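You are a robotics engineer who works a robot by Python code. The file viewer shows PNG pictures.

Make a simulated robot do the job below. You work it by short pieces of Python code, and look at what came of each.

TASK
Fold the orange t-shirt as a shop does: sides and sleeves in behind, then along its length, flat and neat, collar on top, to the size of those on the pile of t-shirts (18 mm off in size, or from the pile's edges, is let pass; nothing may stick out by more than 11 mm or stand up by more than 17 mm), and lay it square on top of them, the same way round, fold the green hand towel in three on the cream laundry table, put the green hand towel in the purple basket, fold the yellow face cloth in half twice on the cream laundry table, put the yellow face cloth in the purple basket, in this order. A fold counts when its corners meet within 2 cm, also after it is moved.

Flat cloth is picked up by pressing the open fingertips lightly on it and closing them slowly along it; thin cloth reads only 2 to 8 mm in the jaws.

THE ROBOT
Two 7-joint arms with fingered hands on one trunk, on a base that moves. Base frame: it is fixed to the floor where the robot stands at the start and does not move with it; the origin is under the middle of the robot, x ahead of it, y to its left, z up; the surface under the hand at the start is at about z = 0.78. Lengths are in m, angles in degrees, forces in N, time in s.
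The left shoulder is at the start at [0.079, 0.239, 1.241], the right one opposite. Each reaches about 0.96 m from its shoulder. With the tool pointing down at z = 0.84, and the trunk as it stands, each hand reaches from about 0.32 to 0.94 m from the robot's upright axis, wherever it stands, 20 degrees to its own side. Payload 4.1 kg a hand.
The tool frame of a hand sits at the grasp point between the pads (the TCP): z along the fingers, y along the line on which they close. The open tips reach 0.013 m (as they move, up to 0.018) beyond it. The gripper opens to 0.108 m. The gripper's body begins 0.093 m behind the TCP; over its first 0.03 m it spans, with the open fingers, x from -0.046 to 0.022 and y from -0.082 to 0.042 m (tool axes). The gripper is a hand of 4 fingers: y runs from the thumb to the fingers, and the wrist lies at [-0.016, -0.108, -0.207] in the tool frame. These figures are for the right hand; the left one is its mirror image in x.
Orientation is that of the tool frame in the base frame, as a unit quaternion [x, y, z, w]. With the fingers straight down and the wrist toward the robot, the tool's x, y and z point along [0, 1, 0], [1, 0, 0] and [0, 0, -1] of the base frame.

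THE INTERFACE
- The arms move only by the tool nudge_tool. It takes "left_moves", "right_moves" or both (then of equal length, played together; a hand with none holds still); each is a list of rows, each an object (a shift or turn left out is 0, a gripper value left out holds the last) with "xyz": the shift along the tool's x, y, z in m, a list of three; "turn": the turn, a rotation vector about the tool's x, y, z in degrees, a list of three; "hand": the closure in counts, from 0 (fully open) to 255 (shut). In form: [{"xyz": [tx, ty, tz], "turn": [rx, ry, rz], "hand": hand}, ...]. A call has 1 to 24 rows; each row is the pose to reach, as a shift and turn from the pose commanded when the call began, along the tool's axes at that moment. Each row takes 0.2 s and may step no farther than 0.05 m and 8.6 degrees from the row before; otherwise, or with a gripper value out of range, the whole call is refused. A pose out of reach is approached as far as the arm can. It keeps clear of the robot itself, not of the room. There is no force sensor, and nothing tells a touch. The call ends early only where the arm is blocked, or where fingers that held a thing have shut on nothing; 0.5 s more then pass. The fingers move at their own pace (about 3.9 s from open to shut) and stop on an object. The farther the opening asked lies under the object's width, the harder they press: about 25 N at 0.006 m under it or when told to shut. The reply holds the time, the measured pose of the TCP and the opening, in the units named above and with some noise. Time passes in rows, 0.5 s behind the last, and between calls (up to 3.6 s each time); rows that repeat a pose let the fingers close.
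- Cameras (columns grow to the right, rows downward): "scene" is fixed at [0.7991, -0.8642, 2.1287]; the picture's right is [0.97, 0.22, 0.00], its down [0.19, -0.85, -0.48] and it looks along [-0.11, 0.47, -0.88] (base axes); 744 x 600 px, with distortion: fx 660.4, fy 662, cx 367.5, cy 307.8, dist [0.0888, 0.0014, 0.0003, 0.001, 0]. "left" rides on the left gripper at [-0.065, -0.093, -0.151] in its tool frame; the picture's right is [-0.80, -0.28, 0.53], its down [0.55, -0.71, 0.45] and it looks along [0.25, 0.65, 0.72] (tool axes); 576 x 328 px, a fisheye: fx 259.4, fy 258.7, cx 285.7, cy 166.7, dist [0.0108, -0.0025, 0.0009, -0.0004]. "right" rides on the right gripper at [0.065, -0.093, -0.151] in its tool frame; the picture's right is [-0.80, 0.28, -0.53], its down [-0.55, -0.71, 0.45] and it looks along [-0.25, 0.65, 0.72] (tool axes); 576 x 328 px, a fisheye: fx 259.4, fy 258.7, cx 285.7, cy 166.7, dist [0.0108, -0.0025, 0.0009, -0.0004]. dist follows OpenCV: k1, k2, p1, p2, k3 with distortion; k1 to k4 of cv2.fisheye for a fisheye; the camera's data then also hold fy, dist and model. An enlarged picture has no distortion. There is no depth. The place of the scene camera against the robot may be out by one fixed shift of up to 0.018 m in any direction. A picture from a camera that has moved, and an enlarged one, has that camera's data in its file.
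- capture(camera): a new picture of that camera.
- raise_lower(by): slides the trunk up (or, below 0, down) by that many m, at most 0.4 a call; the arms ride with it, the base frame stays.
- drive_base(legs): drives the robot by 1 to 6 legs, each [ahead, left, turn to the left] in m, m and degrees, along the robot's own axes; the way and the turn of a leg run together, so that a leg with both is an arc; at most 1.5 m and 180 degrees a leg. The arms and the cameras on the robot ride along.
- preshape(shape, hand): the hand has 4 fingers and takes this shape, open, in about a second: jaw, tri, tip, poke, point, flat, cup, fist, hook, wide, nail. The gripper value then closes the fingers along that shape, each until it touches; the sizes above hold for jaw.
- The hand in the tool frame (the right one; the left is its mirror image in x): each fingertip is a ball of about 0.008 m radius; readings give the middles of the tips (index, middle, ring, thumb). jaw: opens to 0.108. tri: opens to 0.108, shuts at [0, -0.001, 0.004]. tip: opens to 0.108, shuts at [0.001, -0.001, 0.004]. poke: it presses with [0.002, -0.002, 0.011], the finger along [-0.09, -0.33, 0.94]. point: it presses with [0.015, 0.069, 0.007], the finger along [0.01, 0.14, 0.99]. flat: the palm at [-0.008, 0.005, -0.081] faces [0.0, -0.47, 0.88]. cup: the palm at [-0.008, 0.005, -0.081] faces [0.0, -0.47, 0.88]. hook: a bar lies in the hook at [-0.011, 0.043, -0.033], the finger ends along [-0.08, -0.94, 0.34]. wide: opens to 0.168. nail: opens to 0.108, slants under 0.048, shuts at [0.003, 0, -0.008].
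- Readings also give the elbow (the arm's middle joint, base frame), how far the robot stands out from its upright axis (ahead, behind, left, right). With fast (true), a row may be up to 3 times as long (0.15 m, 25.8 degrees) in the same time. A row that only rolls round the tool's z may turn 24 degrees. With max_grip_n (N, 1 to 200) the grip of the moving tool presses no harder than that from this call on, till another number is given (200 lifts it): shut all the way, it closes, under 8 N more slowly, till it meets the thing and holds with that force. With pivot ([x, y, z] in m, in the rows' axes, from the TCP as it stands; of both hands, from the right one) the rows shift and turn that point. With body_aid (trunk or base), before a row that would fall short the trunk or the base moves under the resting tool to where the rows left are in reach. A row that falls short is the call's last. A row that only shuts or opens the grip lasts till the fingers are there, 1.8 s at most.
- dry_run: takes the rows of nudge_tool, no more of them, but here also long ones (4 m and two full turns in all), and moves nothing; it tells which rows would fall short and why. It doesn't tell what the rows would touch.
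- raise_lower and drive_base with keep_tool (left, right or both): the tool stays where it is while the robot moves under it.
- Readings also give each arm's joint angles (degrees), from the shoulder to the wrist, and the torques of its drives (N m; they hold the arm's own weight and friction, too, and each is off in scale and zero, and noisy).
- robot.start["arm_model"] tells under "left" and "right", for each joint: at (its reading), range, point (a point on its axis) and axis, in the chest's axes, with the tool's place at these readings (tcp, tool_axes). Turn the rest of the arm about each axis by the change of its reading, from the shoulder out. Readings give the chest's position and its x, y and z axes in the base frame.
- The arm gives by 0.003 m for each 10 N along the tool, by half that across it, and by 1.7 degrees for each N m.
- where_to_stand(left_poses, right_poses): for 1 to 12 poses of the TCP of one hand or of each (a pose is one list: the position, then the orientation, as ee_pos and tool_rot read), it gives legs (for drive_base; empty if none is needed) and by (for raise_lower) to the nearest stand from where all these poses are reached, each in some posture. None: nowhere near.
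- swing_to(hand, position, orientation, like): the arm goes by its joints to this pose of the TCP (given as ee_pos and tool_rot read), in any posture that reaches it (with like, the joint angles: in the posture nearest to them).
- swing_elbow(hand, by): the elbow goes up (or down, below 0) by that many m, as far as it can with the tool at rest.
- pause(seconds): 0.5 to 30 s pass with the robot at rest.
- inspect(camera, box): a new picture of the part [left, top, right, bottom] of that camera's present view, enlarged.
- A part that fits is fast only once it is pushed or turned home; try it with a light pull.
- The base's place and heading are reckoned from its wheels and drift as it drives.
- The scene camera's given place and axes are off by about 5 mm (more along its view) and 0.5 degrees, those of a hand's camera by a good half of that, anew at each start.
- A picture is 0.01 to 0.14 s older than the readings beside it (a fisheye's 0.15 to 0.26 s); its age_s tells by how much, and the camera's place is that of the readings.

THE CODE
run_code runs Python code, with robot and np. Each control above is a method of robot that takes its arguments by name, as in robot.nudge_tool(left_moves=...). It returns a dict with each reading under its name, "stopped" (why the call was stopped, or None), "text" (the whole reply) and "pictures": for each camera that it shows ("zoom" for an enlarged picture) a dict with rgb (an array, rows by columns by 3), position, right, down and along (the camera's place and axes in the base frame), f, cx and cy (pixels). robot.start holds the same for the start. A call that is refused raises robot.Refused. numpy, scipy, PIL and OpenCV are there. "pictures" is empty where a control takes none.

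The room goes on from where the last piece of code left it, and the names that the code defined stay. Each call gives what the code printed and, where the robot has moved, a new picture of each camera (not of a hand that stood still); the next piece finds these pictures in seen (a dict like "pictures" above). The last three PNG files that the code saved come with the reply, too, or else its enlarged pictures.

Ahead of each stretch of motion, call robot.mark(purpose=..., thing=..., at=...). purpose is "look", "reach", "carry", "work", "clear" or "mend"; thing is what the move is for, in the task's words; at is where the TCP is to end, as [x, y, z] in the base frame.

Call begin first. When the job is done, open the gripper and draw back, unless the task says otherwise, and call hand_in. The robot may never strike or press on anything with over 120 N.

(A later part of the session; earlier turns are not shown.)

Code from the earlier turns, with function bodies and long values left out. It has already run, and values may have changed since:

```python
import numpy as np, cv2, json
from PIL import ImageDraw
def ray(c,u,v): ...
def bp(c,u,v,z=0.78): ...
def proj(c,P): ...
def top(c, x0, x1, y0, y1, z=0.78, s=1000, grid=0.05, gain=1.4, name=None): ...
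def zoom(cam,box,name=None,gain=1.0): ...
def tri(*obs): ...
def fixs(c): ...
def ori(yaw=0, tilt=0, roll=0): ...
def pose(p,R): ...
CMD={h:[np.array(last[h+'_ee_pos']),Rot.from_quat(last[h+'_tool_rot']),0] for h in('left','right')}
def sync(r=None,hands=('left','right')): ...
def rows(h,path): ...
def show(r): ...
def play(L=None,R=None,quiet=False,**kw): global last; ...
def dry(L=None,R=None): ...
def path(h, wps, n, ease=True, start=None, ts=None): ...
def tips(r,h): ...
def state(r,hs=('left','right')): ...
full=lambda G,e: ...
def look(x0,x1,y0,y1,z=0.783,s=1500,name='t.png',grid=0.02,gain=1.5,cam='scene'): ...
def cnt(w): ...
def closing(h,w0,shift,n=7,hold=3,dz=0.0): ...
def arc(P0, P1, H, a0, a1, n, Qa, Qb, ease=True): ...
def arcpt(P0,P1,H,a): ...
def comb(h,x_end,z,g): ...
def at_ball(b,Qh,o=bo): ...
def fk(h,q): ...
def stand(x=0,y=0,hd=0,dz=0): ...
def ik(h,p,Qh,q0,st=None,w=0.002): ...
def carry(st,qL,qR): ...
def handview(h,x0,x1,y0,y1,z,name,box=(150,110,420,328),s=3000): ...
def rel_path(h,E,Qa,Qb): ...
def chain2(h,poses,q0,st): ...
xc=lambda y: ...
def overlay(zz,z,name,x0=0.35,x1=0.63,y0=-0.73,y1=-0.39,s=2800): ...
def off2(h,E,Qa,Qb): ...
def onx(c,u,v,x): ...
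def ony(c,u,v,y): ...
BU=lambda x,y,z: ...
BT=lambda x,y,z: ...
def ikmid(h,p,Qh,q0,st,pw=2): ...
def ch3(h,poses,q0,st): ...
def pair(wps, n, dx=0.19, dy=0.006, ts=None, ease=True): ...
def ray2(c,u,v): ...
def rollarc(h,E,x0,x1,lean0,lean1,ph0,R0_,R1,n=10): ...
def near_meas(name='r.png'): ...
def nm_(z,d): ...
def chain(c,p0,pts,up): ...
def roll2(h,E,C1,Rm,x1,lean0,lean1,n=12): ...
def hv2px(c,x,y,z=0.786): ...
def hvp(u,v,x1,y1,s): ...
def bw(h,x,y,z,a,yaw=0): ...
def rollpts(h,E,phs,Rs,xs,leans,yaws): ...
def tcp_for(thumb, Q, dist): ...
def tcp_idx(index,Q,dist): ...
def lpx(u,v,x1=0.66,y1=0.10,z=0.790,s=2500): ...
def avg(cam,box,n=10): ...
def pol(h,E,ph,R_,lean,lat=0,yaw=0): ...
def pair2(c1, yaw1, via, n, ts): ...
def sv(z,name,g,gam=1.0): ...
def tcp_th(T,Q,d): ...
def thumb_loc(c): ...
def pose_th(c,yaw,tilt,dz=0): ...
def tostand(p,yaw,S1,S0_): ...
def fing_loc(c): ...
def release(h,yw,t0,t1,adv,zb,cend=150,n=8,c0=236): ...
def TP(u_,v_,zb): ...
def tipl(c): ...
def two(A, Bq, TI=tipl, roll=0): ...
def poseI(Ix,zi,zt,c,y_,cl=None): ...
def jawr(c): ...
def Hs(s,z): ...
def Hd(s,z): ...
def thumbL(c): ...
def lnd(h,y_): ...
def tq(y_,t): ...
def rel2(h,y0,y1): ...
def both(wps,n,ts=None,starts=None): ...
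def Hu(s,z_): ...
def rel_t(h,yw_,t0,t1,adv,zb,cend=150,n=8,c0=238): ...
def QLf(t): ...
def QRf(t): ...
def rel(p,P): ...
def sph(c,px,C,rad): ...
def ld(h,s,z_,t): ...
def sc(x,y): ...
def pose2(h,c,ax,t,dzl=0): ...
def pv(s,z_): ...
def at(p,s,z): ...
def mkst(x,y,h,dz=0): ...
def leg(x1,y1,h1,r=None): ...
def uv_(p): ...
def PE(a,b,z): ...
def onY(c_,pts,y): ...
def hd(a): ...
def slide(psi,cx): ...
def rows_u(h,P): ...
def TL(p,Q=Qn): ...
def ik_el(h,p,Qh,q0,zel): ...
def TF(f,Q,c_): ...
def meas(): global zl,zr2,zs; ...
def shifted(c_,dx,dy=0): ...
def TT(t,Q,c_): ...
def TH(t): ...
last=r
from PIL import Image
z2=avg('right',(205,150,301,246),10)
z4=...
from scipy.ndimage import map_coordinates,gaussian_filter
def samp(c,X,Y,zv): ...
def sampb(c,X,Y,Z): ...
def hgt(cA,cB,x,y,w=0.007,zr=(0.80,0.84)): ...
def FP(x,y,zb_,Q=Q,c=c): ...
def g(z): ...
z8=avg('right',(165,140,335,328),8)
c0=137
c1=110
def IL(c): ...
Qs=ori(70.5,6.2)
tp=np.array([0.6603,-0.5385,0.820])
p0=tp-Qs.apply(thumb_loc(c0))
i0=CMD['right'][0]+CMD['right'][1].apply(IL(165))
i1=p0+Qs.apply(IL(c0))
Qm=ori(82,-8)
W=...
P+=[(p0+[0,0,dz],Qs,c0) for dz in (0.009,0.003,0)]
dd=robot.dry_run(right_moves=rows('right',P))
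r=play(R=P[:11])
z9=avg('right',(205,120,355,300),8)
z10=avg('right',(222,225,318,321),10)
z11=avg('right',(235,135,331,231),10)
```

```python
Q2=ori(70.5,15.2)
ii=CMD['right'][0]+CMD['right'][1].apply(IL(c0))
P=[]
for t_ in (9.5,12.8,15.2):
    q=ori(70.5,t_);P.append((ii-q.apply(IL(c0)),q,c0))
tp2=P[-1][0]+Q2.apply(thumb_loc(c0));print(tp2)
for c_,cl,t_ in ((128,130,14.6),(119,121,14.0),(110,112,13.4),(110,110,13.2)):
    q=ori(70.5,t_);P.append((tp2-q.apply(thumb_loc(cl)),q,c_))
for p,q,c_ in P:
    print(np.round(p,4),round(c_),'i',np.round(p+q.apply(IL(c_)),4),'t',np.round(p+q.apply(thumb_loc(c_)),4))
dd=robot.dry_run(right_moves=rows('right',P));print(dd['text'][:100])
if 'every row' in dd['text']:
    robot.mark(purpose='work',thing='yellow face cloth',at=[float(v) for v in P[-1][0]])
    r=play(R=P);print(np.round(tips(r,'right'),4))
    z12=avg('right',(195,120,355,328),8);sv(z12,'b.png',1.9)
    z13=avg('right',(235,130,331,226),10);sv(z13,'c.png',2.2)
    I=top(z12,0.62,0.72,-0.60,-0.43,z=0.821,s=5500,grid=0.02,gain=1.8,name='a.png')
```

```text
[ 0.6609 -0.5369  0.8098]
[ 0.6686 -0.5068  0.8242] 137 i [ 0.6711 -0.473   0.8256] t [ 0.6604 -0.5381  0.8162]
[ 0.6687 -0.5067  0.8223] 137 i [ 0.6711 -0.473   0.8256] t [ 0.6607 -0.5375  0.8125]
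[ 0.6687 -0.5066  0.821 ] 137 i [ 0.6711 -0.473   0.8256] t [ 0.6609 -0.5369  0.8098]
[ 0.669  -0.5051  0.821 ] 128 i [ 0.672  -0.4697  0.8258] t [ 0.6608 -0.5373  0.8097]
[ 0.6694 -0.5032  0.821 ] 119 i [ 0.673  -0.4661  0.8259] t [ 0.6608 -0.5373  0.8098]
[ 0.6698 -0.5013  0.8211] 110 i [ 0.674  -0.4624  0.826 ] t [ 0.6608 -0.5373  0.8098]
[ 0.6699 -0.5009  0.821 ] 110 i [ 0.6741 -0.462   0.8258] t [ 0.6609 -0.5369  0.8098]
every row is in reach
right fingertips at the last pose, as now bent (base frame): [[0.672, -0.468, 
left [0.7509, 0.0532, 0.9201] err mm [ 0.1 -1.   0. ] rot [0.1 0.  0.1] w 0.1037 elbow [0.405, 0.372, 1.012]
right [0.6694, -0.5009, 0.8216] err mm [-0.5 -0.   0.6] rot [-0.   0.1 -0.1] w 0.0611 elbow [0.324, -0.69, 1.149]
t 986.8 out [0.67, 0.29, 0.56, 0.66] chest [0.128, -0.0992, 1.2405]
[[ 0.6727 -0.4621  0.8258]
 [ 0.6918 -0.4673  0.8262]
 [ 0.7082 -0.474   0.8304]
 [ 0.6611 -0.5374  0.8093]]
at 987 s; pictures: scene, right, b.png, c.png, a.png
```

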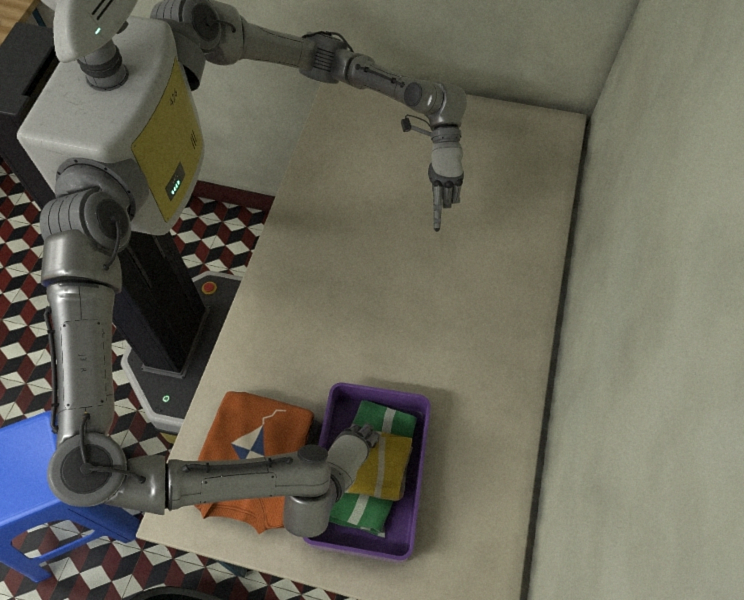

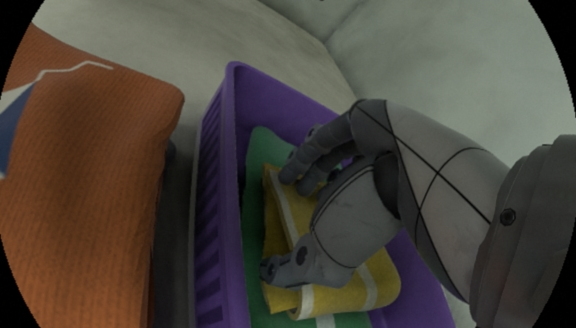

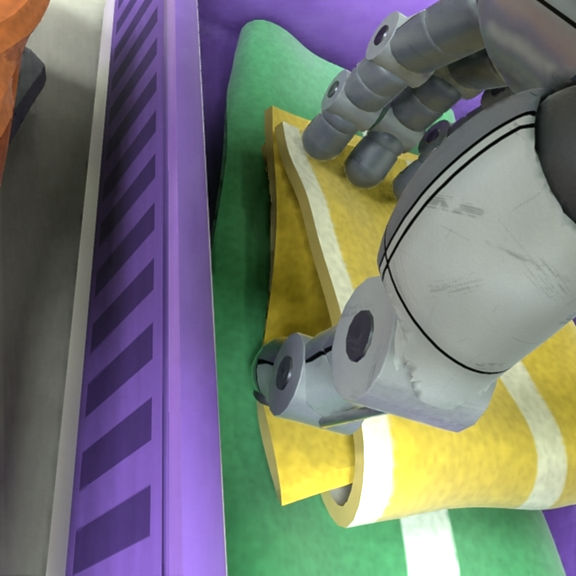

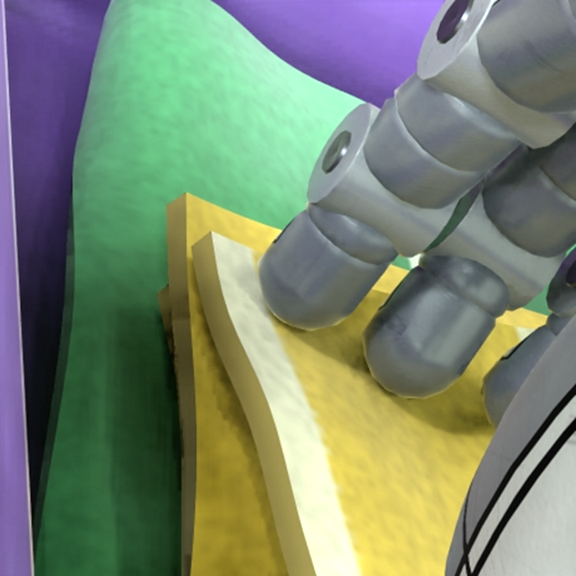

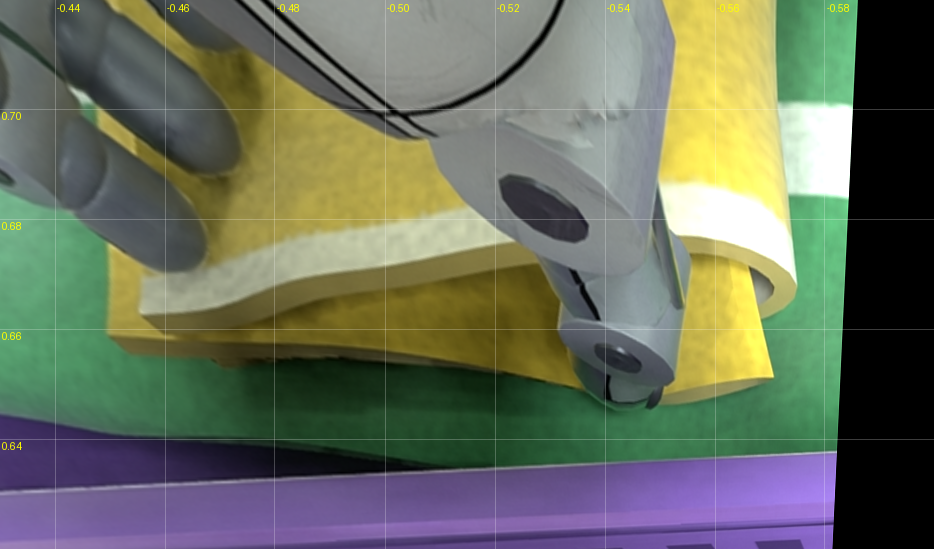

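```python
q=ori(70.5,12.6);P=[(tp2-q.apply(thumb_loc(103)),q,101),(tp2-q.apply(thumb_loc(101)),q,101)]
robot.mark(purpose='work',thing='yellow face cloth',at=[float(v) for v in P[-1][0]])
r=play(R=P,quiet=True)
p=P[-1][0]
P=[(p+[0,0,0.005],q,None),(p+[0,0,0.013],q,None),(p+[-0.001,0.004,0.025],ori(71,11),None),(p+[-0.003,0.012,0.036],ori(72,8),None)]
robot.mark(purpose='clear',thing='yellow face cloth',at=[float(v) for v in P[-1][0]])
r=play(R=P)
z=robot.capture(camera='right')['pictures']['right'];u,v=proj(z,[[0.66,-0.45,0.818]])[0];print(u,v,z['position'])
z14=avg('right',(u-40,v-40,u+56,v+56),12);sv(z14,'b.png',2.2)
z15=avg('right',(u-70,v-50,u+90,328),6);sv(z15,'a.png',1.9)
```

```text
left [0.7509, 0.0532, 0.9201] err mm [ 0.1 -1.   0. ] rot [0.1 0.  0.1] w 0.1037 elbow [0.405, 0.372, 1.012]
right [0.667, -0.4875, 0.857] err mm [-0.2 -0.5  0. ] rot [ 0.1 -0.   0. ] w 0.0621 elbow [0.328, -0.695, 1.18]
t 988.9 out [0.67, 0.29, 0.56, 0.67] chest [0.1281, -0.0992, 1.2404]
250.24250348387747 196.35783027556445 [ 0.5699 -0.5758  0.9929]
at 989 s; pictures: scene, right, b.png, a.png
```

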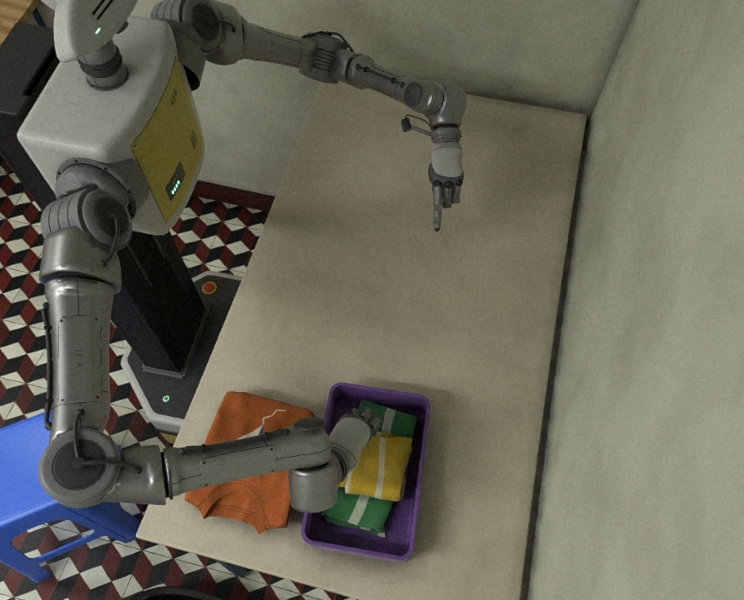

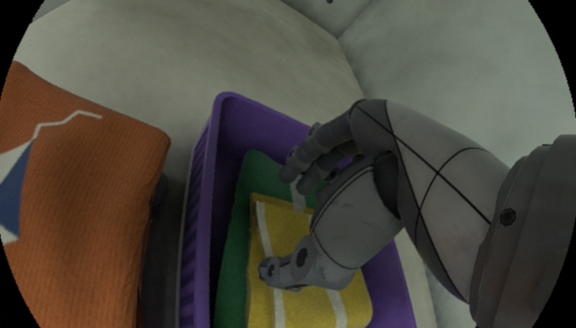

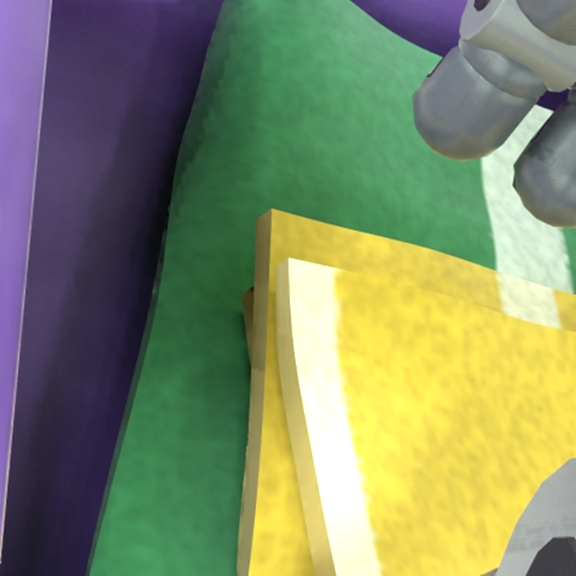

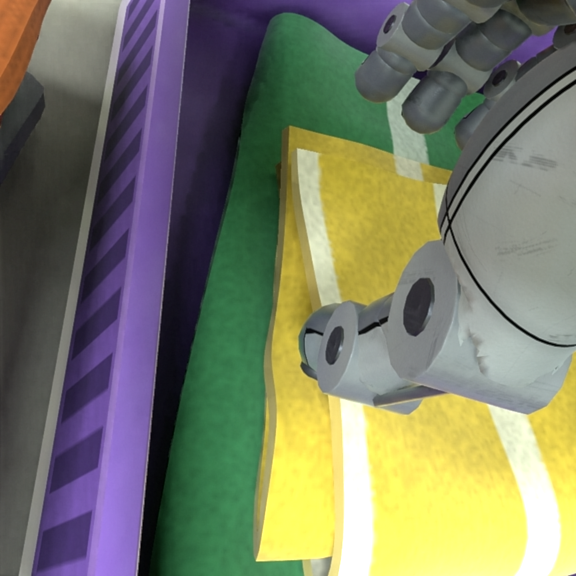

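```python
for zt in (0.816,0.819):print(zt,np.round(bp(z14,272,209,zt),4),np.round(bp(z14,289,258,zt+0.0045),4),np.round(bp(z14,243,293,zt-0.009),4))
def campose(p,Q):
    c=dict(z);c['position']=np.array(p)+Q.apply([0.065,-0.093,-0.151]);c['right']=Q.apply([-0.80,0.28,-0.53]);c['down']=Q.apply([-0.55,-0.71,0.45]);c['along']=Q.apply([-0.25,0.65,0.72]);return c
for p_,Q_ in [((0.72,-0.28,0.91),ori(90,-55)),((0.72,-0.25,0.91),ori(85,-55)),((0.70,-0.25,0.91),ori(80,-55)),((0.70,-0.25,0.92),ori(75,-55))]:
    c_=campose(p_,Q_);print(p_,np.round(c_['position'],3),np.round(proj(c_,[[0.66,-0.45,0.815],[0.78,-0.44,0.81],np.array(p_)+Q_.apply(thumb_loc(0)),np.array(p_)+Q_.apply(thumb_loc(101))])).tolist())
```

```text
0.816 [ 0.6641 -0.4433  0.816 ] [ 0.665  -0.4547  0.8205] [ 0.6641 -0.4543  0.807 ]
0.819 [ 0.6625 -0.4456  0.819 ] [ 0.6633 -0.4568  0.8235] [ 0.6626 -0.4563  0.81  ]
(0.72, -0.28, 0.91) [ 0.655 -0.21   1.073] [[162.0, 249.0], [245.0, 284.0], [263.0, 302.0], [268.0, 272.0]]
(0.72, -0.25, 0.91) [ 0.661 -0.174  1.073] [[165.0, 271.0], [246.0, 298.0], [263.0, 302.0], [268.0, 272.0]]
(0.7, -0.25, 0.91) [ 0.648 -0.169  1.073] [[189.0, 284.0], [270.0, 303.0], [263.0, 302.0], [268.0, 272.0]]
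(0.7, -0.25, 0.92) [ 0.655 -0.165  1.083] [[201.0, 285.0], [282.0, 298.0], [263.0, 302.0], [268.0, 272.0]]
at 989 s; pictures: none, as the robot has not moved
```

```python
W=[((0.675,-0.455,0.90),ori(75,-4),85),((0.70,-0.38,0.93),ori(82,-28),45),((0.728,-0.275,0.915),ori(89,-57),0)]
P=path('right',W,13)
for p,q,c_ in P:
    print(np.round(p,3),round(c_),'f',np.round(p+q.apply(fing_loc(c_)),3),'k',np.round(p+q.apply([0,0.078,-0.03]),3))
dd=robot.dry_run(right_moves=rows('right',P));print(dd['text'][:100])
if 'every row' in dd['text']:
    robot.mark(purpose='clear',thing='yellow face cloth',at=[0.728,-0.275,0.915])
    r=play(R=P)
    z=robot.capture(camera='right')['pictures']['right'];uv=proj(z,[[0.664,-0.447,0.815],[0.78,-0.44,0.81]]);print(uv,z['position'])
    u,v=uv[0];z16=avg('right',(u-36,v-48,u+60,v+48),14);sv(z16,'b.png',2.2)
    u,v=uv[1];v=min(v,280);z17=avg('right',(u-56,v-48,u+40,v+48),14);sv(z17,'c.png',2.2)
    za4=avg('scene',(315,395,435,545),8);sv(za4,'a.png',1.5)
```

```text
[ 0.669 -0.48   0.869] 97 f [ 0.681 -0.441  0.868] k [ 0.691 -0.409  0.906]
[ 0.671 -0.471  0.883] 93 f [ 0.683 -0.431  0.88 ] k [ 0.693 -0.397  0.915]
[ 0.674 -0.459  0.897] 87 f [ 0.685 -0.418  0.891] k [ 0.695 -0.383  0.923]
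[ 0.678 -0.444  0.908] 78 f [ 0.689 -0.401  0.897] k [ 0.698 -0.365  0.926]
[ 0.685 -0.425  0.918] 68 f [ 0.694 -0.381  0.903] k [ 0.702 -0.344  0.928]
[ 0.692 -0.404  0.926] 57 f [ 0.7   -0.36   0.905] k [ 0.707 -0.322  0.927]
[ 0.699 -0.382  0.93 ] 46 f [ 0.706 -0.339  0.903] k [ 0.711 -0.3    0.921]
[ 0.706 -0.361  0.93 ] 36 f [ 0.711 -0.319  0.897] k [ 0.715 -0.28   0.912]
[ 0.712 -0.34   0.929] 27 f [ 0.715 -0.3    0.891] k [ 0.719 -0.261  0.903]
[ 0.717 -0.32   0.927] 19 f [ 0.72  -0.282  0.884] k [ 0.722 -0.244  0.893]
[ 0.721 -0.302  0.923] 11 f [ 0.723 -0.267  0.876] k [ 0.725 -0.229  0.883]
[ 0.725 -0.287  0.919] 5 f [ 0.726 -0.255  0.868] k [ 0.727 -0.217  0.874]
[ 0.728 -0.275  0.915] 0 f [ 0.729 -0.245  0.862] k [ 0.729 -0.207  0.866]
every row is in reach
right fingertips at the last pose, as now bent (base frame): [[0.72, -0.257, 0
left [0.751, 0.0543, 0.92] err mm [ 0.2  0.1 -0.1] rot [0. 0. 0.] w 0.1037 elbow [0.404, 0.373, 1.013]
right [0.728, -0.2754, 0.9146] err mm [ 0.  -0.4 -0.4] rot [-0.1 -0.1 -0.1] w 0.1014 elbow [0.573, -0.453, 1.19]
t 992.7 out [0.67, 0.29, 0.56, 0.42] chest [0.1292, -0.0978, 1.2417]
[[164.6096 243.0166]
 [242.0002 277.3118]] [ 0.6642 -0.1985  1.0745]
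at 995 s; pictures: scene, right, b.png, c.png, a.png
```

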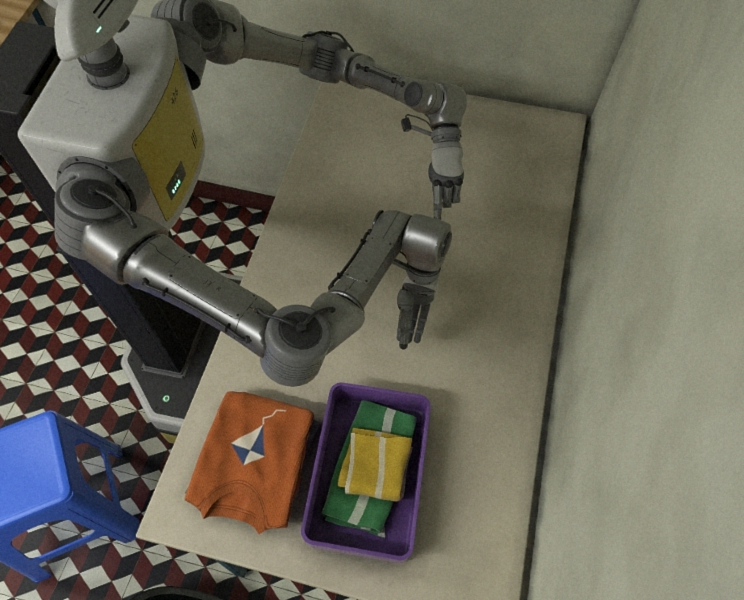

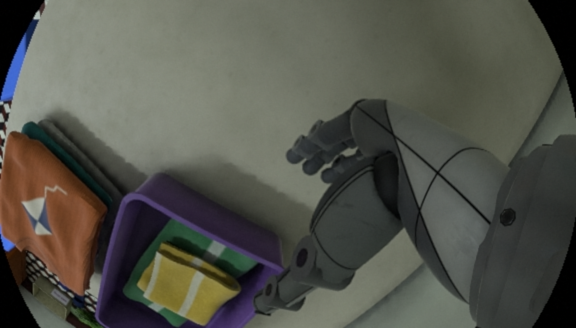

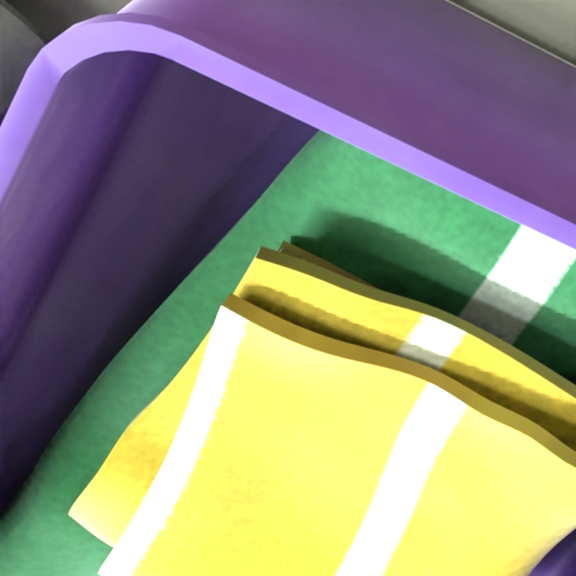

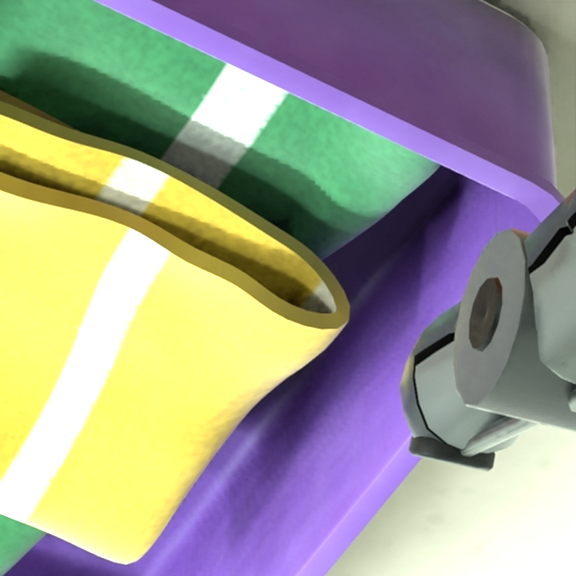

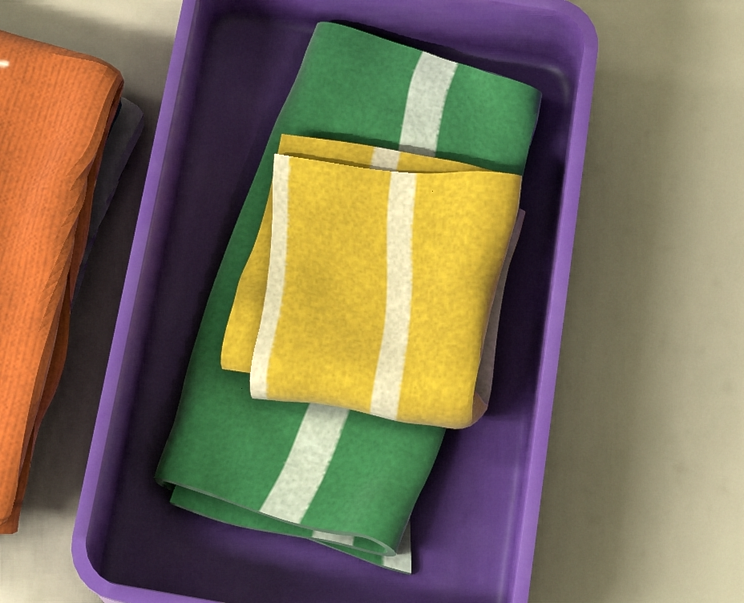

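```python
def crop(z,box,name,g,s=6,gam=1):
    I=Image.fromarray(np.clip(255*(np.clip(z['rgb']*g,0,255)/255)**gam,0,255).astype(np.uint8)).crop(box)
    I=I.resize((I.width*s,I.height*s),Image.BICUBIC);d_=ImageDraw.Draw(I)
    for x in range((box[0]+9)//10*10,box[2],10):d_.line([(x-box[0]+.5)*s,0,(x-box[0]+.5)*s,8],fill='red');d_.text(((x-box[0])*s,9),str(x),fill='red')
    for y in range((box[1]+9)//10*10,box[3],10):d_.line([0,(y-box[1]+.5)*s,8,(y-box[1]+.5)*s],fill='red');d_.text((9,(y-box[1])*s),str(y),fill='red')
    I.save(name)
crop(z16,(205,220,365,335),'a.png',1.7,gam=0.7)
crop(z14,(220,195,350,385),'b.png',1.9,s=5,gam=0.7)
```

```text
at 995 s; pictures: a.png, b.png
```

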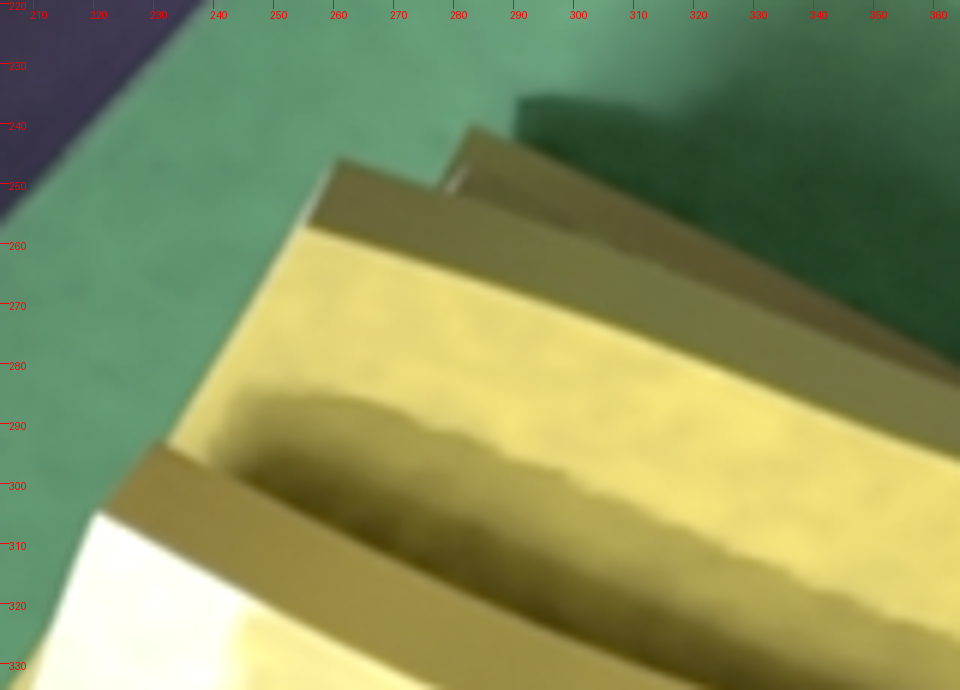

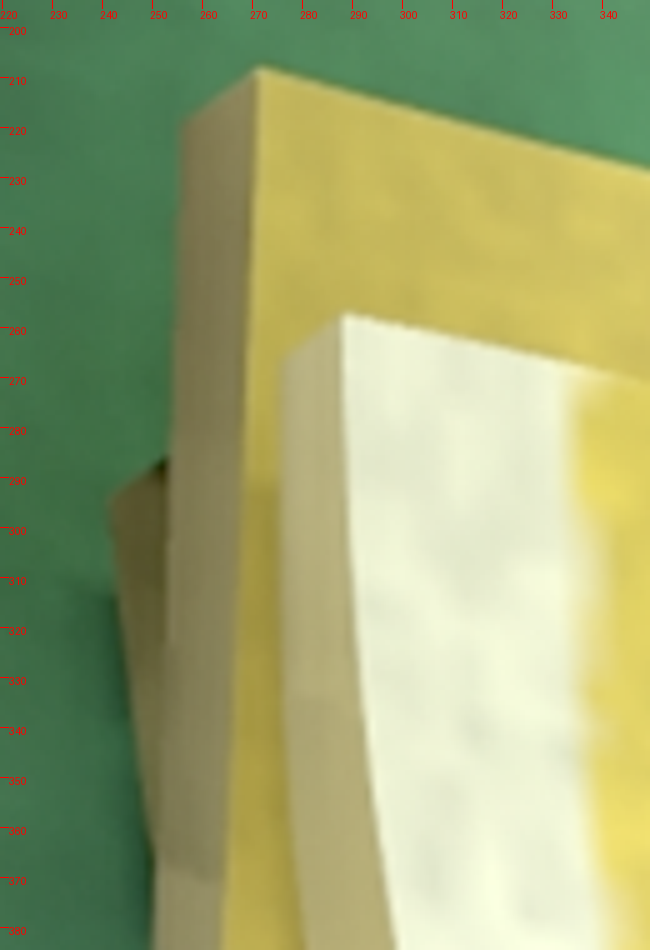

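```python
obs={'t2top':((z14,271.5,208),(z16,255.5,257.5)),'t2bot':((z14,256,219),(z16,261,245.7)),'b2top':((z14,288,257.3),(z16,220.3,304.8)),'b2bot':((z14,276,267.5),(z16,230.5,292.5)),'lowbot':((z14,241,294.5),(z16,283.3,240.3))}
R_={k:tri(*v) for k,v in obs.items()}
for k,v in R_.items():print(k,np.round(v[0],4),np.round(v[1],4))
b2m=(R_['b2top'][0]+R_['b2bot'][0])/2;t2m=(R_['t2top'][0]+R_['t2bot'][0])/2;lm=R_['lowbot'][0]+[0,0,0.0016]
for n_,a_,b_ in (('b2-low',b2m,lm),('t2-low',t2m,lm),('t2-b2',t2m,b2m)):print(n_,np.round(1000*(a_-b_),1),np.round(1000*np.linalg.norm(a_-b_),1))
for (x,y) in [(0.675,-0.432),(0.69,-0.425),(0.665,-0.425)]:print('towel',x,y,np.round(hgt(z14,z16,x,y,w=0.005,zr=(0.79,0.815)),4))
for (x,y) in [(0.682,-0.464),(0.682,-0.475),(0.682,-0.49)]:print('b2',x,y,np.round(hgt(z14,z16,x,y,w=0.005,zr=(0.81,0.835)),4))
ca4=shifted(fixs(za4),-0.007,0.001)
print('tube',tri((ca4,521,176),(z17,348,318)))
print('t2 check',tri((ca4,281,134),(z14,271.5,208)),tri((ca4,274,154),(z14,288,257.3)))
```

```text
t2top [ 0.6617 -0.4456  0.8193] [0.0005 0.0005]
t2bot [ 0.6612 -0.4454  0.815 ] [0.0006 0.0006]
b2top [ 0.661  -0.4584  0.826 ] [0.0007 0.0007]
b2bot [ 0.6614 -0.4578  0.8215] [0.0007 0.0007]
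lowbot [ 0.6653 -0.4519  0.8028] [0.0006 0.0006]
b2-low [-4.1 -6.2 19.4] 20.8
t2-low [-3.9  6.4 12.8] 14.9
t2-b2 [ 0.2 12.6 -6.6] 14.2
towel 0.675 -0.432 [ 0.3063  0.8135 -0.3   ]
towel 0.69 -0.425 [0.3918 0.7935 0.    ]
towel 0.665 -0.425 [0.4964 0.8125 0.15  ]
b2 0.682 -0.464 [0.3037 0.8185 0.15  ]
b2 0.682 -0.475 [0.2198 0.8285 0.3   ]
b2 0.682 -0.49 [0.3019 0.826  0.3   ]
tube (array([ 0.7823, -0.4434,  0.8303]), array([0.0001, 0.0001]))
t2 check (array([ 0.6609, -0.4465,  0.8214]), array([0.0007, 0.0007])) (array([ 0.6605, -0.4594,  0.828 ]), array([0.0005, 0.0005]))
at 995 s; pictures: none, as the robot has not moved
```

```python
def hgt2(cA,cB,x,y,w=0.005,zr=(0.795,0.812),sig=(1.2,6)):
    X,Y=np.meshgrid(np.arange(x-w,x+w,0.0003),np.arange(y-w,y+w,0.0003));best=(-1,0,0,0)
    for sx in (-0.2,0,0.2,0.4):
     for sl in (-0.15,0,0.15):
      for zv in np.arange(zr[0],zr[1],0.0005):
        Z=zv+sl*(Y-y)+sx*(X-x)
        A,o1=sampb(cA,X,Y,Z);B,o2=sampb(cB,X,Y,Z)
        if not(o1 and o2):continue
        a=gaussian_filter(A,sig[0])-gaussian_filter(A,sig[1]);b=gaussian_filter(B,sig[0])-gaussian_filter(B,sig[1])
        k=np.corrcoef(a.ravel(),b.ravel())[0,1]
        if k>best[0]:best=(k,zv,sx,sl)
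    return np.round(best,4).tolist()
for y in (-0.444,-0.434,-0.422):
    print(y,[(x,hgt2(z2,z4,x,y)) for x in (0.657,0.665,0.673,0.681,0.689)])
print('z14/z11')
for y in (-0.43,-0.42,-0.41):
    print(y,[(x,hgt2(z14,z16,x,y,w=0.006,sig=(2,8))) for x in (0.664,0.675,0.686,0.70)])
```

```text
-0.444 [(0.657, [-1, 0, 0, 0]), (0.665, [0.6499, 0.806, -0.2, 0.15]), (0.673, [0.7768, 0.803, -0.2, 0.15]), (0.681, [0.9659, 0.802, 0.0, 0.15]), (0.689, [0.3296, 0.799, -0.2, 0.15])]
-0.434 [(0.657, [-1, 0, 0, 0]), (0.665, [-1, 0, 0, 0]), (0.673, [0.8316, 0.8045, 0.0, 0.0]), (0.681, [0.9379, 0.8045, 0.0, -0.15]), (0.689, [0.4722, 0.8025, -0.2, -0.15])]
-0.422 [(0.657, [-1, 0, 0, 0]), (0.665, [-1, 0, 0, 0]), (0.673, [-1, 0, 0, 0]), (0.681, [-1, 0, 0, 0]), (0.689, [0.2595, 0.795, 0.2, 0.15])]
z14/z11
-0.43 [(0.664, [0.618, 0.795, 0.4, 0.15]), (0.675, [0.407, 0.8075, 0.0, 0.0]), (0.686, [0.571, 0.8085, 0.0, 0.0]), (0.7, [0.4195, 0.812, 0.2, 0.0])]
-0.42 [(0.664, [0.7074, 0.809, 0.4, -0.15]), (0.675, [0.5471, 0.8035, 0.0, 0.0]), (0.686, [0.4526, 0.7965, -0.2, 0.0]), (0.7, [0.4323, 0.796, -0.2, -0.15])]
-0.41 [(0.664, [0.4421, 0.812, -0.2, 0.15]), (0.675, [0.4447, 0.8065, -0.2, 0.15]), (0.686, [0.5268, 0.8105, 0.0, 0.0]), (0.7, [0.485, 0.808, -0.2, 0.15])]
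at 995 s; pictures: none, as the robot has not moved
```

```python
import os,glob
names=[k for k,v in list(globals().items()) if isinstance(v,dict) and 'rgb' in v and 'position' in v]
for k in names:
    v=globals()[k];print(k,np.round(v['position'],3),np.round(v['along'],2),round(v['f']),v['rgb'].shape)
fs=sorted(glob.glob('*.png'),key=os.path.getmtime);print(len(fs),fs[-30:])
```

```text
z [ 0.664 -0.198  1.074] [ 0.25 -0.26 -0.94] 259 (328, 576, 3)
zb [ 0.64  -0.455  1.012] [ 0.24  0.12 -0.96] 448 (576, 576, 3)
zs [ 0.799 -0.864  2.129] [-0.11  0.47 -0.88] 8950 (603, 744, 3)
k4 [0.66  0.034 0.968] [ 0.66  0.23 -0.72] 281 (576, 576, 3)
zg [ 0.795 -0.869  2.129] [-0.11  0.47 -0.88] 2106 (603, 744, 3)
z1 [ 0.799 -0.864  2.129] [-0.11  0.47 -0.88] 10550 (603, 744, 3)
zp [ 0.226 -0.252  0.934] [ 0.91 -0.28 -0.3 ] 713 (576, 576, 3)
zh [ 0.226 -0.252  0.934] [ 0.91 -0.28 -0.3 ] 1046 (576, 576, 3)
z2 [ 0.64  -0.455  1.012] [ 0.24  0.12 -0.96] 1465 (576, 576, 3)
z3 [0.649 0.178 1.02 ] [ 0.47 -0.79 -0.39] 1211 (576, 576, 3)
zl [0.649 0.179 1.02 ] [ 0.47 -0.79 -0.39] 773 (576, 576, 3)
za [ 0.799 -0.864  2.129] [-0.11  0.47 -0.88] 2704 (603, 744, 3)
zc [ 0.751 -0.096  1.031] [ 0.08  0.75 -0.66] 2025 (576, 576, 3)
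zr [ 0.638 -0.511  1.1  ] [ 0.26 -0.11 -0.96] 339 (576, 576, 3)
zd [ 0.636 -0.321  1.054] [ 0.28 -0.66 -0.7 ] 2149 (576, 576, 3)
zs2 [ 0.795 -0.869  2.129] [-0.11  0.47 -0.88] 9997 (603, 744, 3)
zw [ 0.795 -0.869  2.129] [-0.11  0.47 -0.88] 1652 (603, 744, 3)
zsf [ 0.795 -0.869  2.129] [-0.11  0.47 -0.88] 3074 (603, 744, 3)
zl2 [0.468 0.286 0.996] [ 0.22 -0.75 -0.62] 2149 (576, 576, 3)
zr2 [ 0.638 -0.512  1.1  ] [ 0.26 -0.11 -0.96] 472 (576, 576, 3)
zr3 [ 0.36  -0.168  0.947] [ 0.29  0.64 -0.71] 1405 (576, 576, 3)
zz [ 0.795 -0.869  2.129] [-0.11  0.47 -0.88] 2143 (603, 744, 3)
z0 [ 0.385 -0.2    0.949] [-0.    0.73 -0.69] 743 (576, 576, 3)
z4 [ 0.629 -0.279  1.074] [ 0.27 -0.24 -0.93] 1338 (576, 576, 3)
r_ [ 0.651 -0.071  1.219] [ 0.61  0.35 -0.72] 259 (328, 576, 3)
zrw [ 0.32  -0.069  1.09 ] [ 0.28  0.63 -0.72] 467 (576, 576, 3)
z5 [ 0.629 -0.279  1.074] [ 0.27 -0.24 -0.93] 647 (576, 576, 3)
z6 [ 0.629 -0.279  1.074] [ 0.27 -0.24 -0.93] 1168 (576, 576, 3)
z7 [ 0.62  -0.524  1.016] [ 0.22  0.32 -0.92] 1515 (576, 576, 3)
z8 [ 0.62  -0.524  1.016] [ 0.22  0.32 -0.92] 644 (576, 576, 3)
zs3 [ 0.795 -0.869  2.129] [-0.11  0.47 -0.88] 6719 (603, 744, 3)
cs [ 0.795 -0.869  2.129] [-0.11  0.47 -0.88] 660 (600, 744, 3)
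cr [0.7   0.074 1.075] [ 0.71 -0.08 -0.7 ] 259 (328, 576, 3)
z2b [0.598 0.185 0.984] [ 0.18  0.32 -0.93] 613 (576, 576, 3)
zf [ 0.653 -0.033  0.959] [ 0.12  0.75 -0.65] 496 (576, 576, 3)
l [0.66  0.094 1.11 ] [ 0.65 -0.5  -0.57] 259 (328, 576, 3)
rc [ 0.25  -0.28   0.904] [ 0.28  0.88 -0.39] 259 (328, 576, 3)
zr0 [ 0.416 -0.012  0.952] [ 0.65 -0.3  -0.7 ] 579 (576, 576, 3)
zr1 [ 0.449 -0.124  0.953] [-0.71  0.07 -0.7 ] 374 (576, 576, 3)
zl3 [0.353 0.262 0.943] [ 0.16 -0.83 -0.54] 2149 (576, 576, 3)
zq [ 0.792 -0.869  2.129] [-0.11  0.47 -0.88] 5713 (603, 744, 3)
ca [ 0.788 -0.868  2.129] [-0.11  0.47 -0.88] 3689 (603, 744, 3)
za2 [ 0.799 -0.864  2.129] [-0.11  0.47 -0.88] 3689 (603, 744, 3)
za3 [ 0.799 -0.864  2.129] [-0.11  0.47 -0.88] 2704 (603, 744, 3)
ca3 [ 0.788 -0.868  2.129] [-0.11  0.47 -0.88] 2704 (603, 744, 3)
z9 [ 0.571 -0.589  0.966] [ 0.48  0.6  -0.64] 744 (576, 576, 3)
z10 [ 0.571 -0.589  0.966] [ 0.48  0.6  -0.64] 1245 (576, 576, 3)
z11 [ 0.571 -0.589  0.966] [ 0.48  0.6  -0.64] 1507 (576, 576, 3)
z12 [ 0.566 -0.598  0.947] [ 0.5   0.67 -0.55] 612 (576, 576, 3)
z13 [ 0.566 -0.598  0.947] [ 0.5   0.67 -0.55] 1513 (576, 576, 3)
z14 [ 0.57  -0.576  0.993] [ 0.47  0.63 -0.62] 1460 (576, 576, 3)
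z15 [ 0.57  -0.576  0.993] [ 0.47  0.63 -0.62] 677 (576, 576, 3)
z16 [ 0.664 -0.198  1.074] [ 0.25 -0.26 -0.94] 1111 (576, 576, 3)
z17 [ 0.664 -0.198  1.075] [ 0.25 -0.26 -0.94] 1162 (576, 576, 3)
za4 [ 0.799 -0.864  2.129] [-0.11  0.47 -0.88] 2704 (603, 744, 3)
ca4 [ 0.788 -0.868  2.129] [-0.11  0.47 -0.88] 2704 (603, 744, 3)
36 ['k1.png', 'k2.png', 'k3.png', 'cap_scene.png', 'cap_left.png', 'cap_right.png', 'zr.png', 'zr2.png', 'zs.png', 'zr3.png', 'zl.png', 's3.png', 'r3.png', 'r4.png', 'l5.png', 's2.png', 'l3.png', 'l4.png', 'r2.png', 'r.png', 'l2.png', 'h.png', 'l.png', 's.png', 't.png', 's0.png', 'r0.png', 'c.png', 'a.png', 'b.png']
at 995 s; pictures: none, as the robot has not moved
```

```python
def tile(L,name):
    ims=[]
    for k in L:
        a=globals()[k]['rgb'].astype(float);a=np.clip(a*230/np.percentile(a,99),0,255).astype(np.uint8)
        I=Image.fromarray(a);ImageDraw.Draw(I).text((5,5),k,fill='red');ims.append(I)
    W_=Image.new('RGB',(576*len(L),576))
    for i,I in enumerate(ims):W_.paste(I,(576*i,0))
    W_.save(name)
tile(['zh','zp'],'a.png');tile(['zl3','zl2'],'b.png');tile(['zr3','z0'],'c.png')
```

```text
at 995 s; pictures: a.png, b.png, c.png
```

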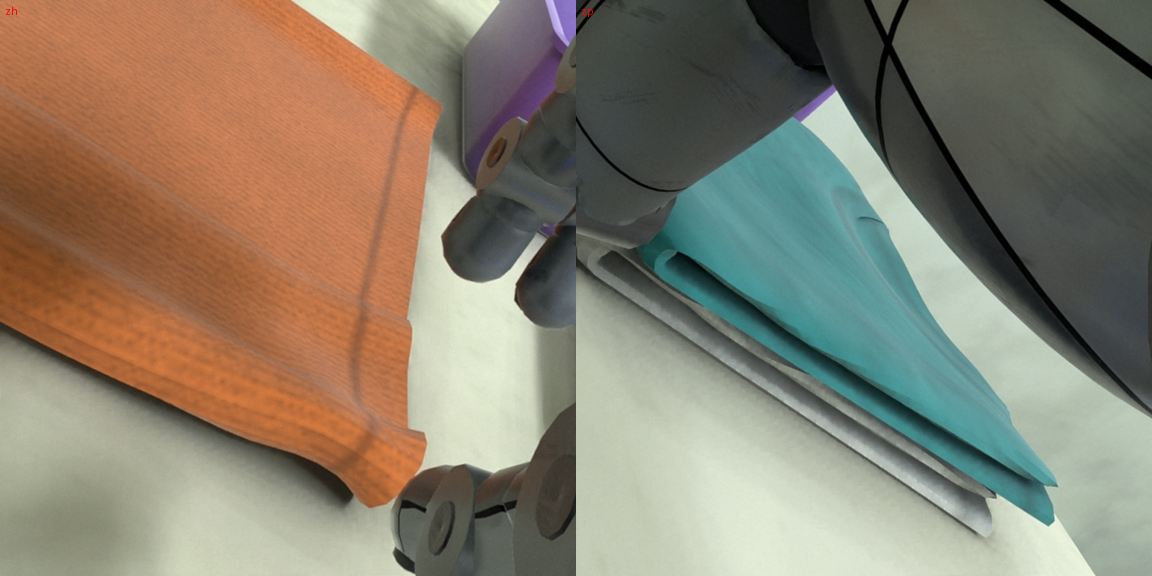

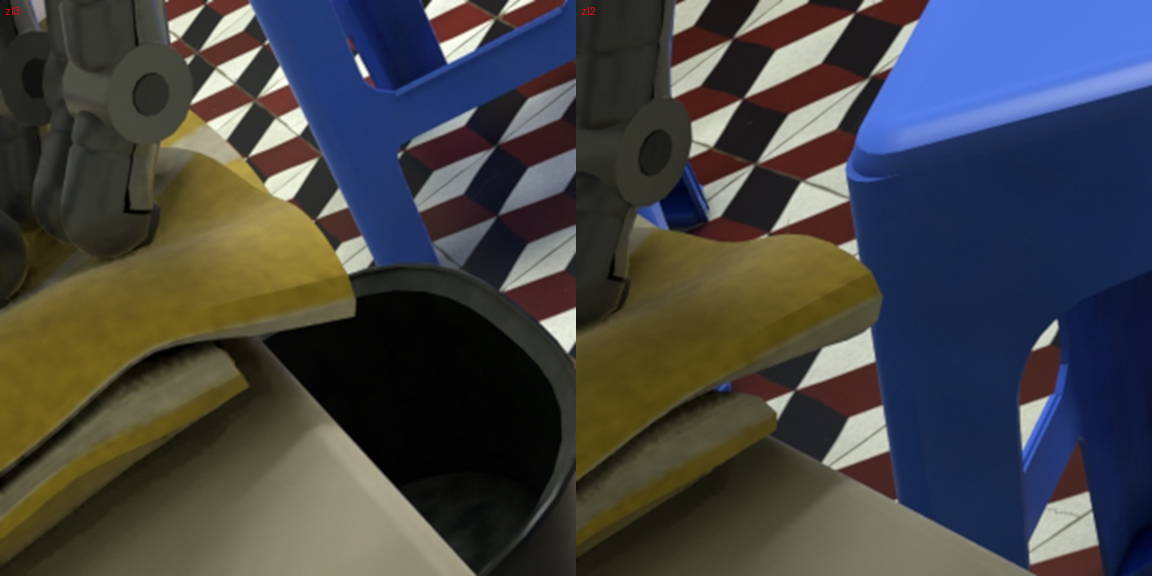

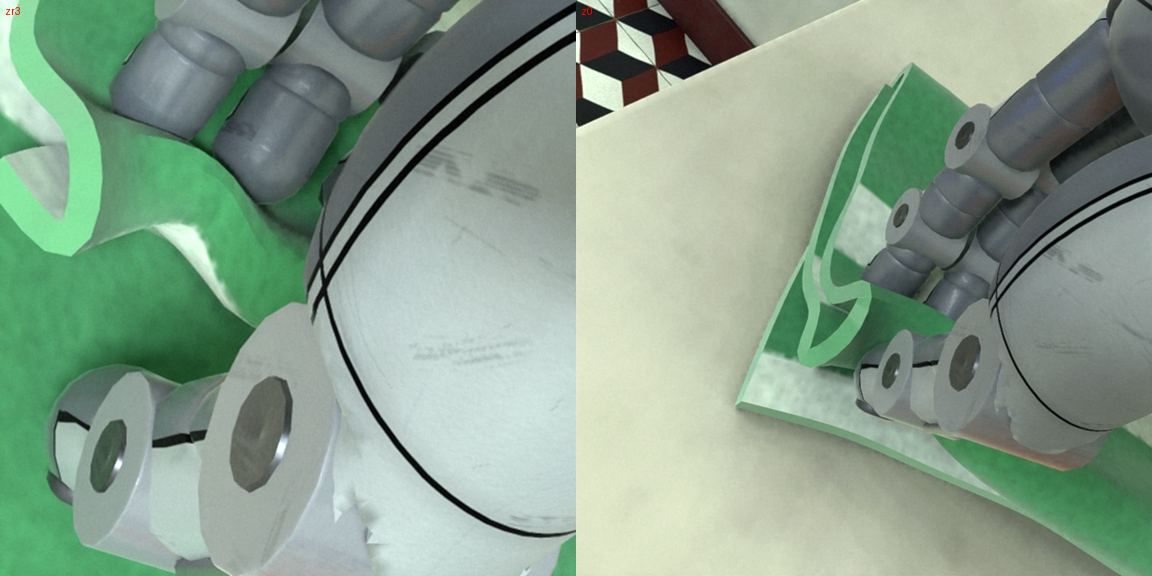

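```python
pB=CMD['right'][0].copy();QB=CMD['right'][1]
Qp=ori(90,-30)
def FP0(x,y,zb_,Q):return np.array([x,y,zb_+0.008])-Q.apply(IL(0))
print(IL(0),last['right_fingertips'])
W=[(FP0(0.70,-0.34,0.885,ori(90,-47)),ori(90,-47),None),(FP0(0.672,-0.43,0.875,ori(90,-35)),ori(90,-35),None),(FP0(0.6645,-0.4615,0.838,Qp),Qp,None)]
P=path('right',W,11)
P+=[(FP0(0.6645,-0.4615,z_,Qp),Qp,None) for z_ in (0.828,0.819,0.812,0.808,0.806)]
for p,q,c_ in P:
    print(np.round(p,3),'i',np.round(p+q.apply(IL(0)),4),'k',np.round(p+q.apply([0,0.078,-0.03]),3),'t',np.round(p+q.apply(thumb_loc(0)),3))
dd=robot.dry_run(right_moves=rows('right',P));print(dd['text'][:100])
if 'every row' in dd['text']:
    robot.mark(purpose='work',thing='yellow face cloth',at=[float(v) for v in P[-1][0]])
    r=play(R=P);print(np.round(tips(r,'right'),4))
    z=robot.capture(camera='right')['pictures']['right'];u,v=proj(z,[[0.664,-0.455,0.81]])[0];print(u,v,z['position'])
    z18=avg('right',(u-48,v-40,u+48,v+56),8);sv(z18,'b.png',2.0)
```

```text
[0.009 0.061 0.004] [[0.0092, 0.0614, 0.0033], [-0.009, 0.0611, 0.0039], [-0.0284, 0.0631, 0.0011], [-0.0067, -0.061, 0.0016]]
[ 0.726 -0.29   0.921] i [ 0.7173 -0.2588  0.8688] k [ 0.727 -0.221  0.874] t [ 0.732 -0.326  0.971]
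[ 0.723 -0.31   0.929] i [ 0.7139 -0.2774  0.8772] k [ 0.723 -0.24   0.884] t [ 0.729 -0.348  0.977]
[ 0.718 -0.335  0.935] i [ 0.7094 -0.2996  0.8852] k [ 0.719 -0.262  0.893] t [ 0.725 -0.374  0.982]
[ 0.713 -0.362  0.94 ] i [ 0.7038 -0.3242  0.8911] k [ 0.713 -0.287  0.901] t [ 0.72  -0.403  0.984]
[ 0.706 -0.39   0.94 ] i [ 0.6973 -0.3502  0.8936] k [ 0.706 -0.314  0.905] t [ 0.713 -0.434  0.982]
[ 0.698 -0.42   0.937] i [ 0.6889 -0.3773  0.8929] k [ 0.698 -0.342  0.907] t [ 0.705 -0.466  0.976]
[ 0.689 -0.448  0.931] i [ 0.6802 -0.4032  0.8896] k [ 0.689 -0.369  0.905] t [ 0.696 -0.497  0.968]
[ 0.682 -0.472  0.923] i [ 0.6734 -0.425   0.8845] k [ 0.682 -0.391  0.902] t [ 0.689 -0.523  0.958]
[ 0.678 -0.49   0.912] i [ 0.6691 -0.4415  0.8752] k [ 0.678 -0.409  0.894] t [ 0.685 -0.542  0.944]
[ 0.675 -0.503  0.895] i [ 0.6662 -0.4535  0.8595] k [ 0.675 -0.421  0.88 ] t [ 0.682 -0.557  0.925]
[ 0.674 -0.512  0.88 ] i [ 0.6645 -0.4615  0.846 ] k [ 0.674 -0.43   0.867] t [ 0.68  -0.566  0.909]
[ 0.674 -0.512  0.87 ] i [ 0.6645 -0.4615  0.836 ] k [ 0.674 -0.43   0.857] t [ 0.68  -0.566  0.899]
[ 0.674 -0.512  0.861] i [ 0.6645 -0.4615  0.827 ] k [ 0.674 -0.43   0.848] t [ 0.68  -0.566  0.89 ]
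[ 0.674 -0.512  0.854] i [ 0.6645 -0.4615  0.82  ] k [ 0.674 -0.43   0.841] t [ 0.68  -0.566  0.883]
[ 0.674 -0.512  0.85 ] i [ 0.6645 -0.4615  0.816 ] k [ 0.674 -0.43   0.837] t [ 0.68  -0.566  0.879]
[ 0.674 -0.512  0.848] i [ 0.6645 -0.4615  0.814 ] k [ 0.674 -0.43   0.835] t [ 0.68  -0.566  0.877]
every row is in reach
right fingertips at the last pose, as now bent (base frame): [[0.665, -0.461, 
left [0.7508, 0.0535, 0.9201] err mm [ 0.  -0.7  0. ] rot [0. 0. 0.] w 0.1037 elbow [0.404, 0.372, 1.013]
right [0.6728, -0.5128, 0.8483] err mm [-0.7 -0.5  0.3] rot [0.5 0.  0.1] w 0.1008 elbow [0.405, -0.664, 1.203]
t 1001.1 out [0.67, 0.29, 0.56, 0.64] chest [0.128, -0.0988, 1.2421]
[[ 0.6635 -0.461   0.8152]
 [ 0.6826 -0.4621  0.8151]
 [ 0.7    -0.459   0.8178]
 [ 0.6796 -0.5666  0.877 ]]
295.09846871289614 150.40271160659196 [ 0.6079 -0.5202  1.0253]
at 1001 s; pictures: scene, right, b.png
```

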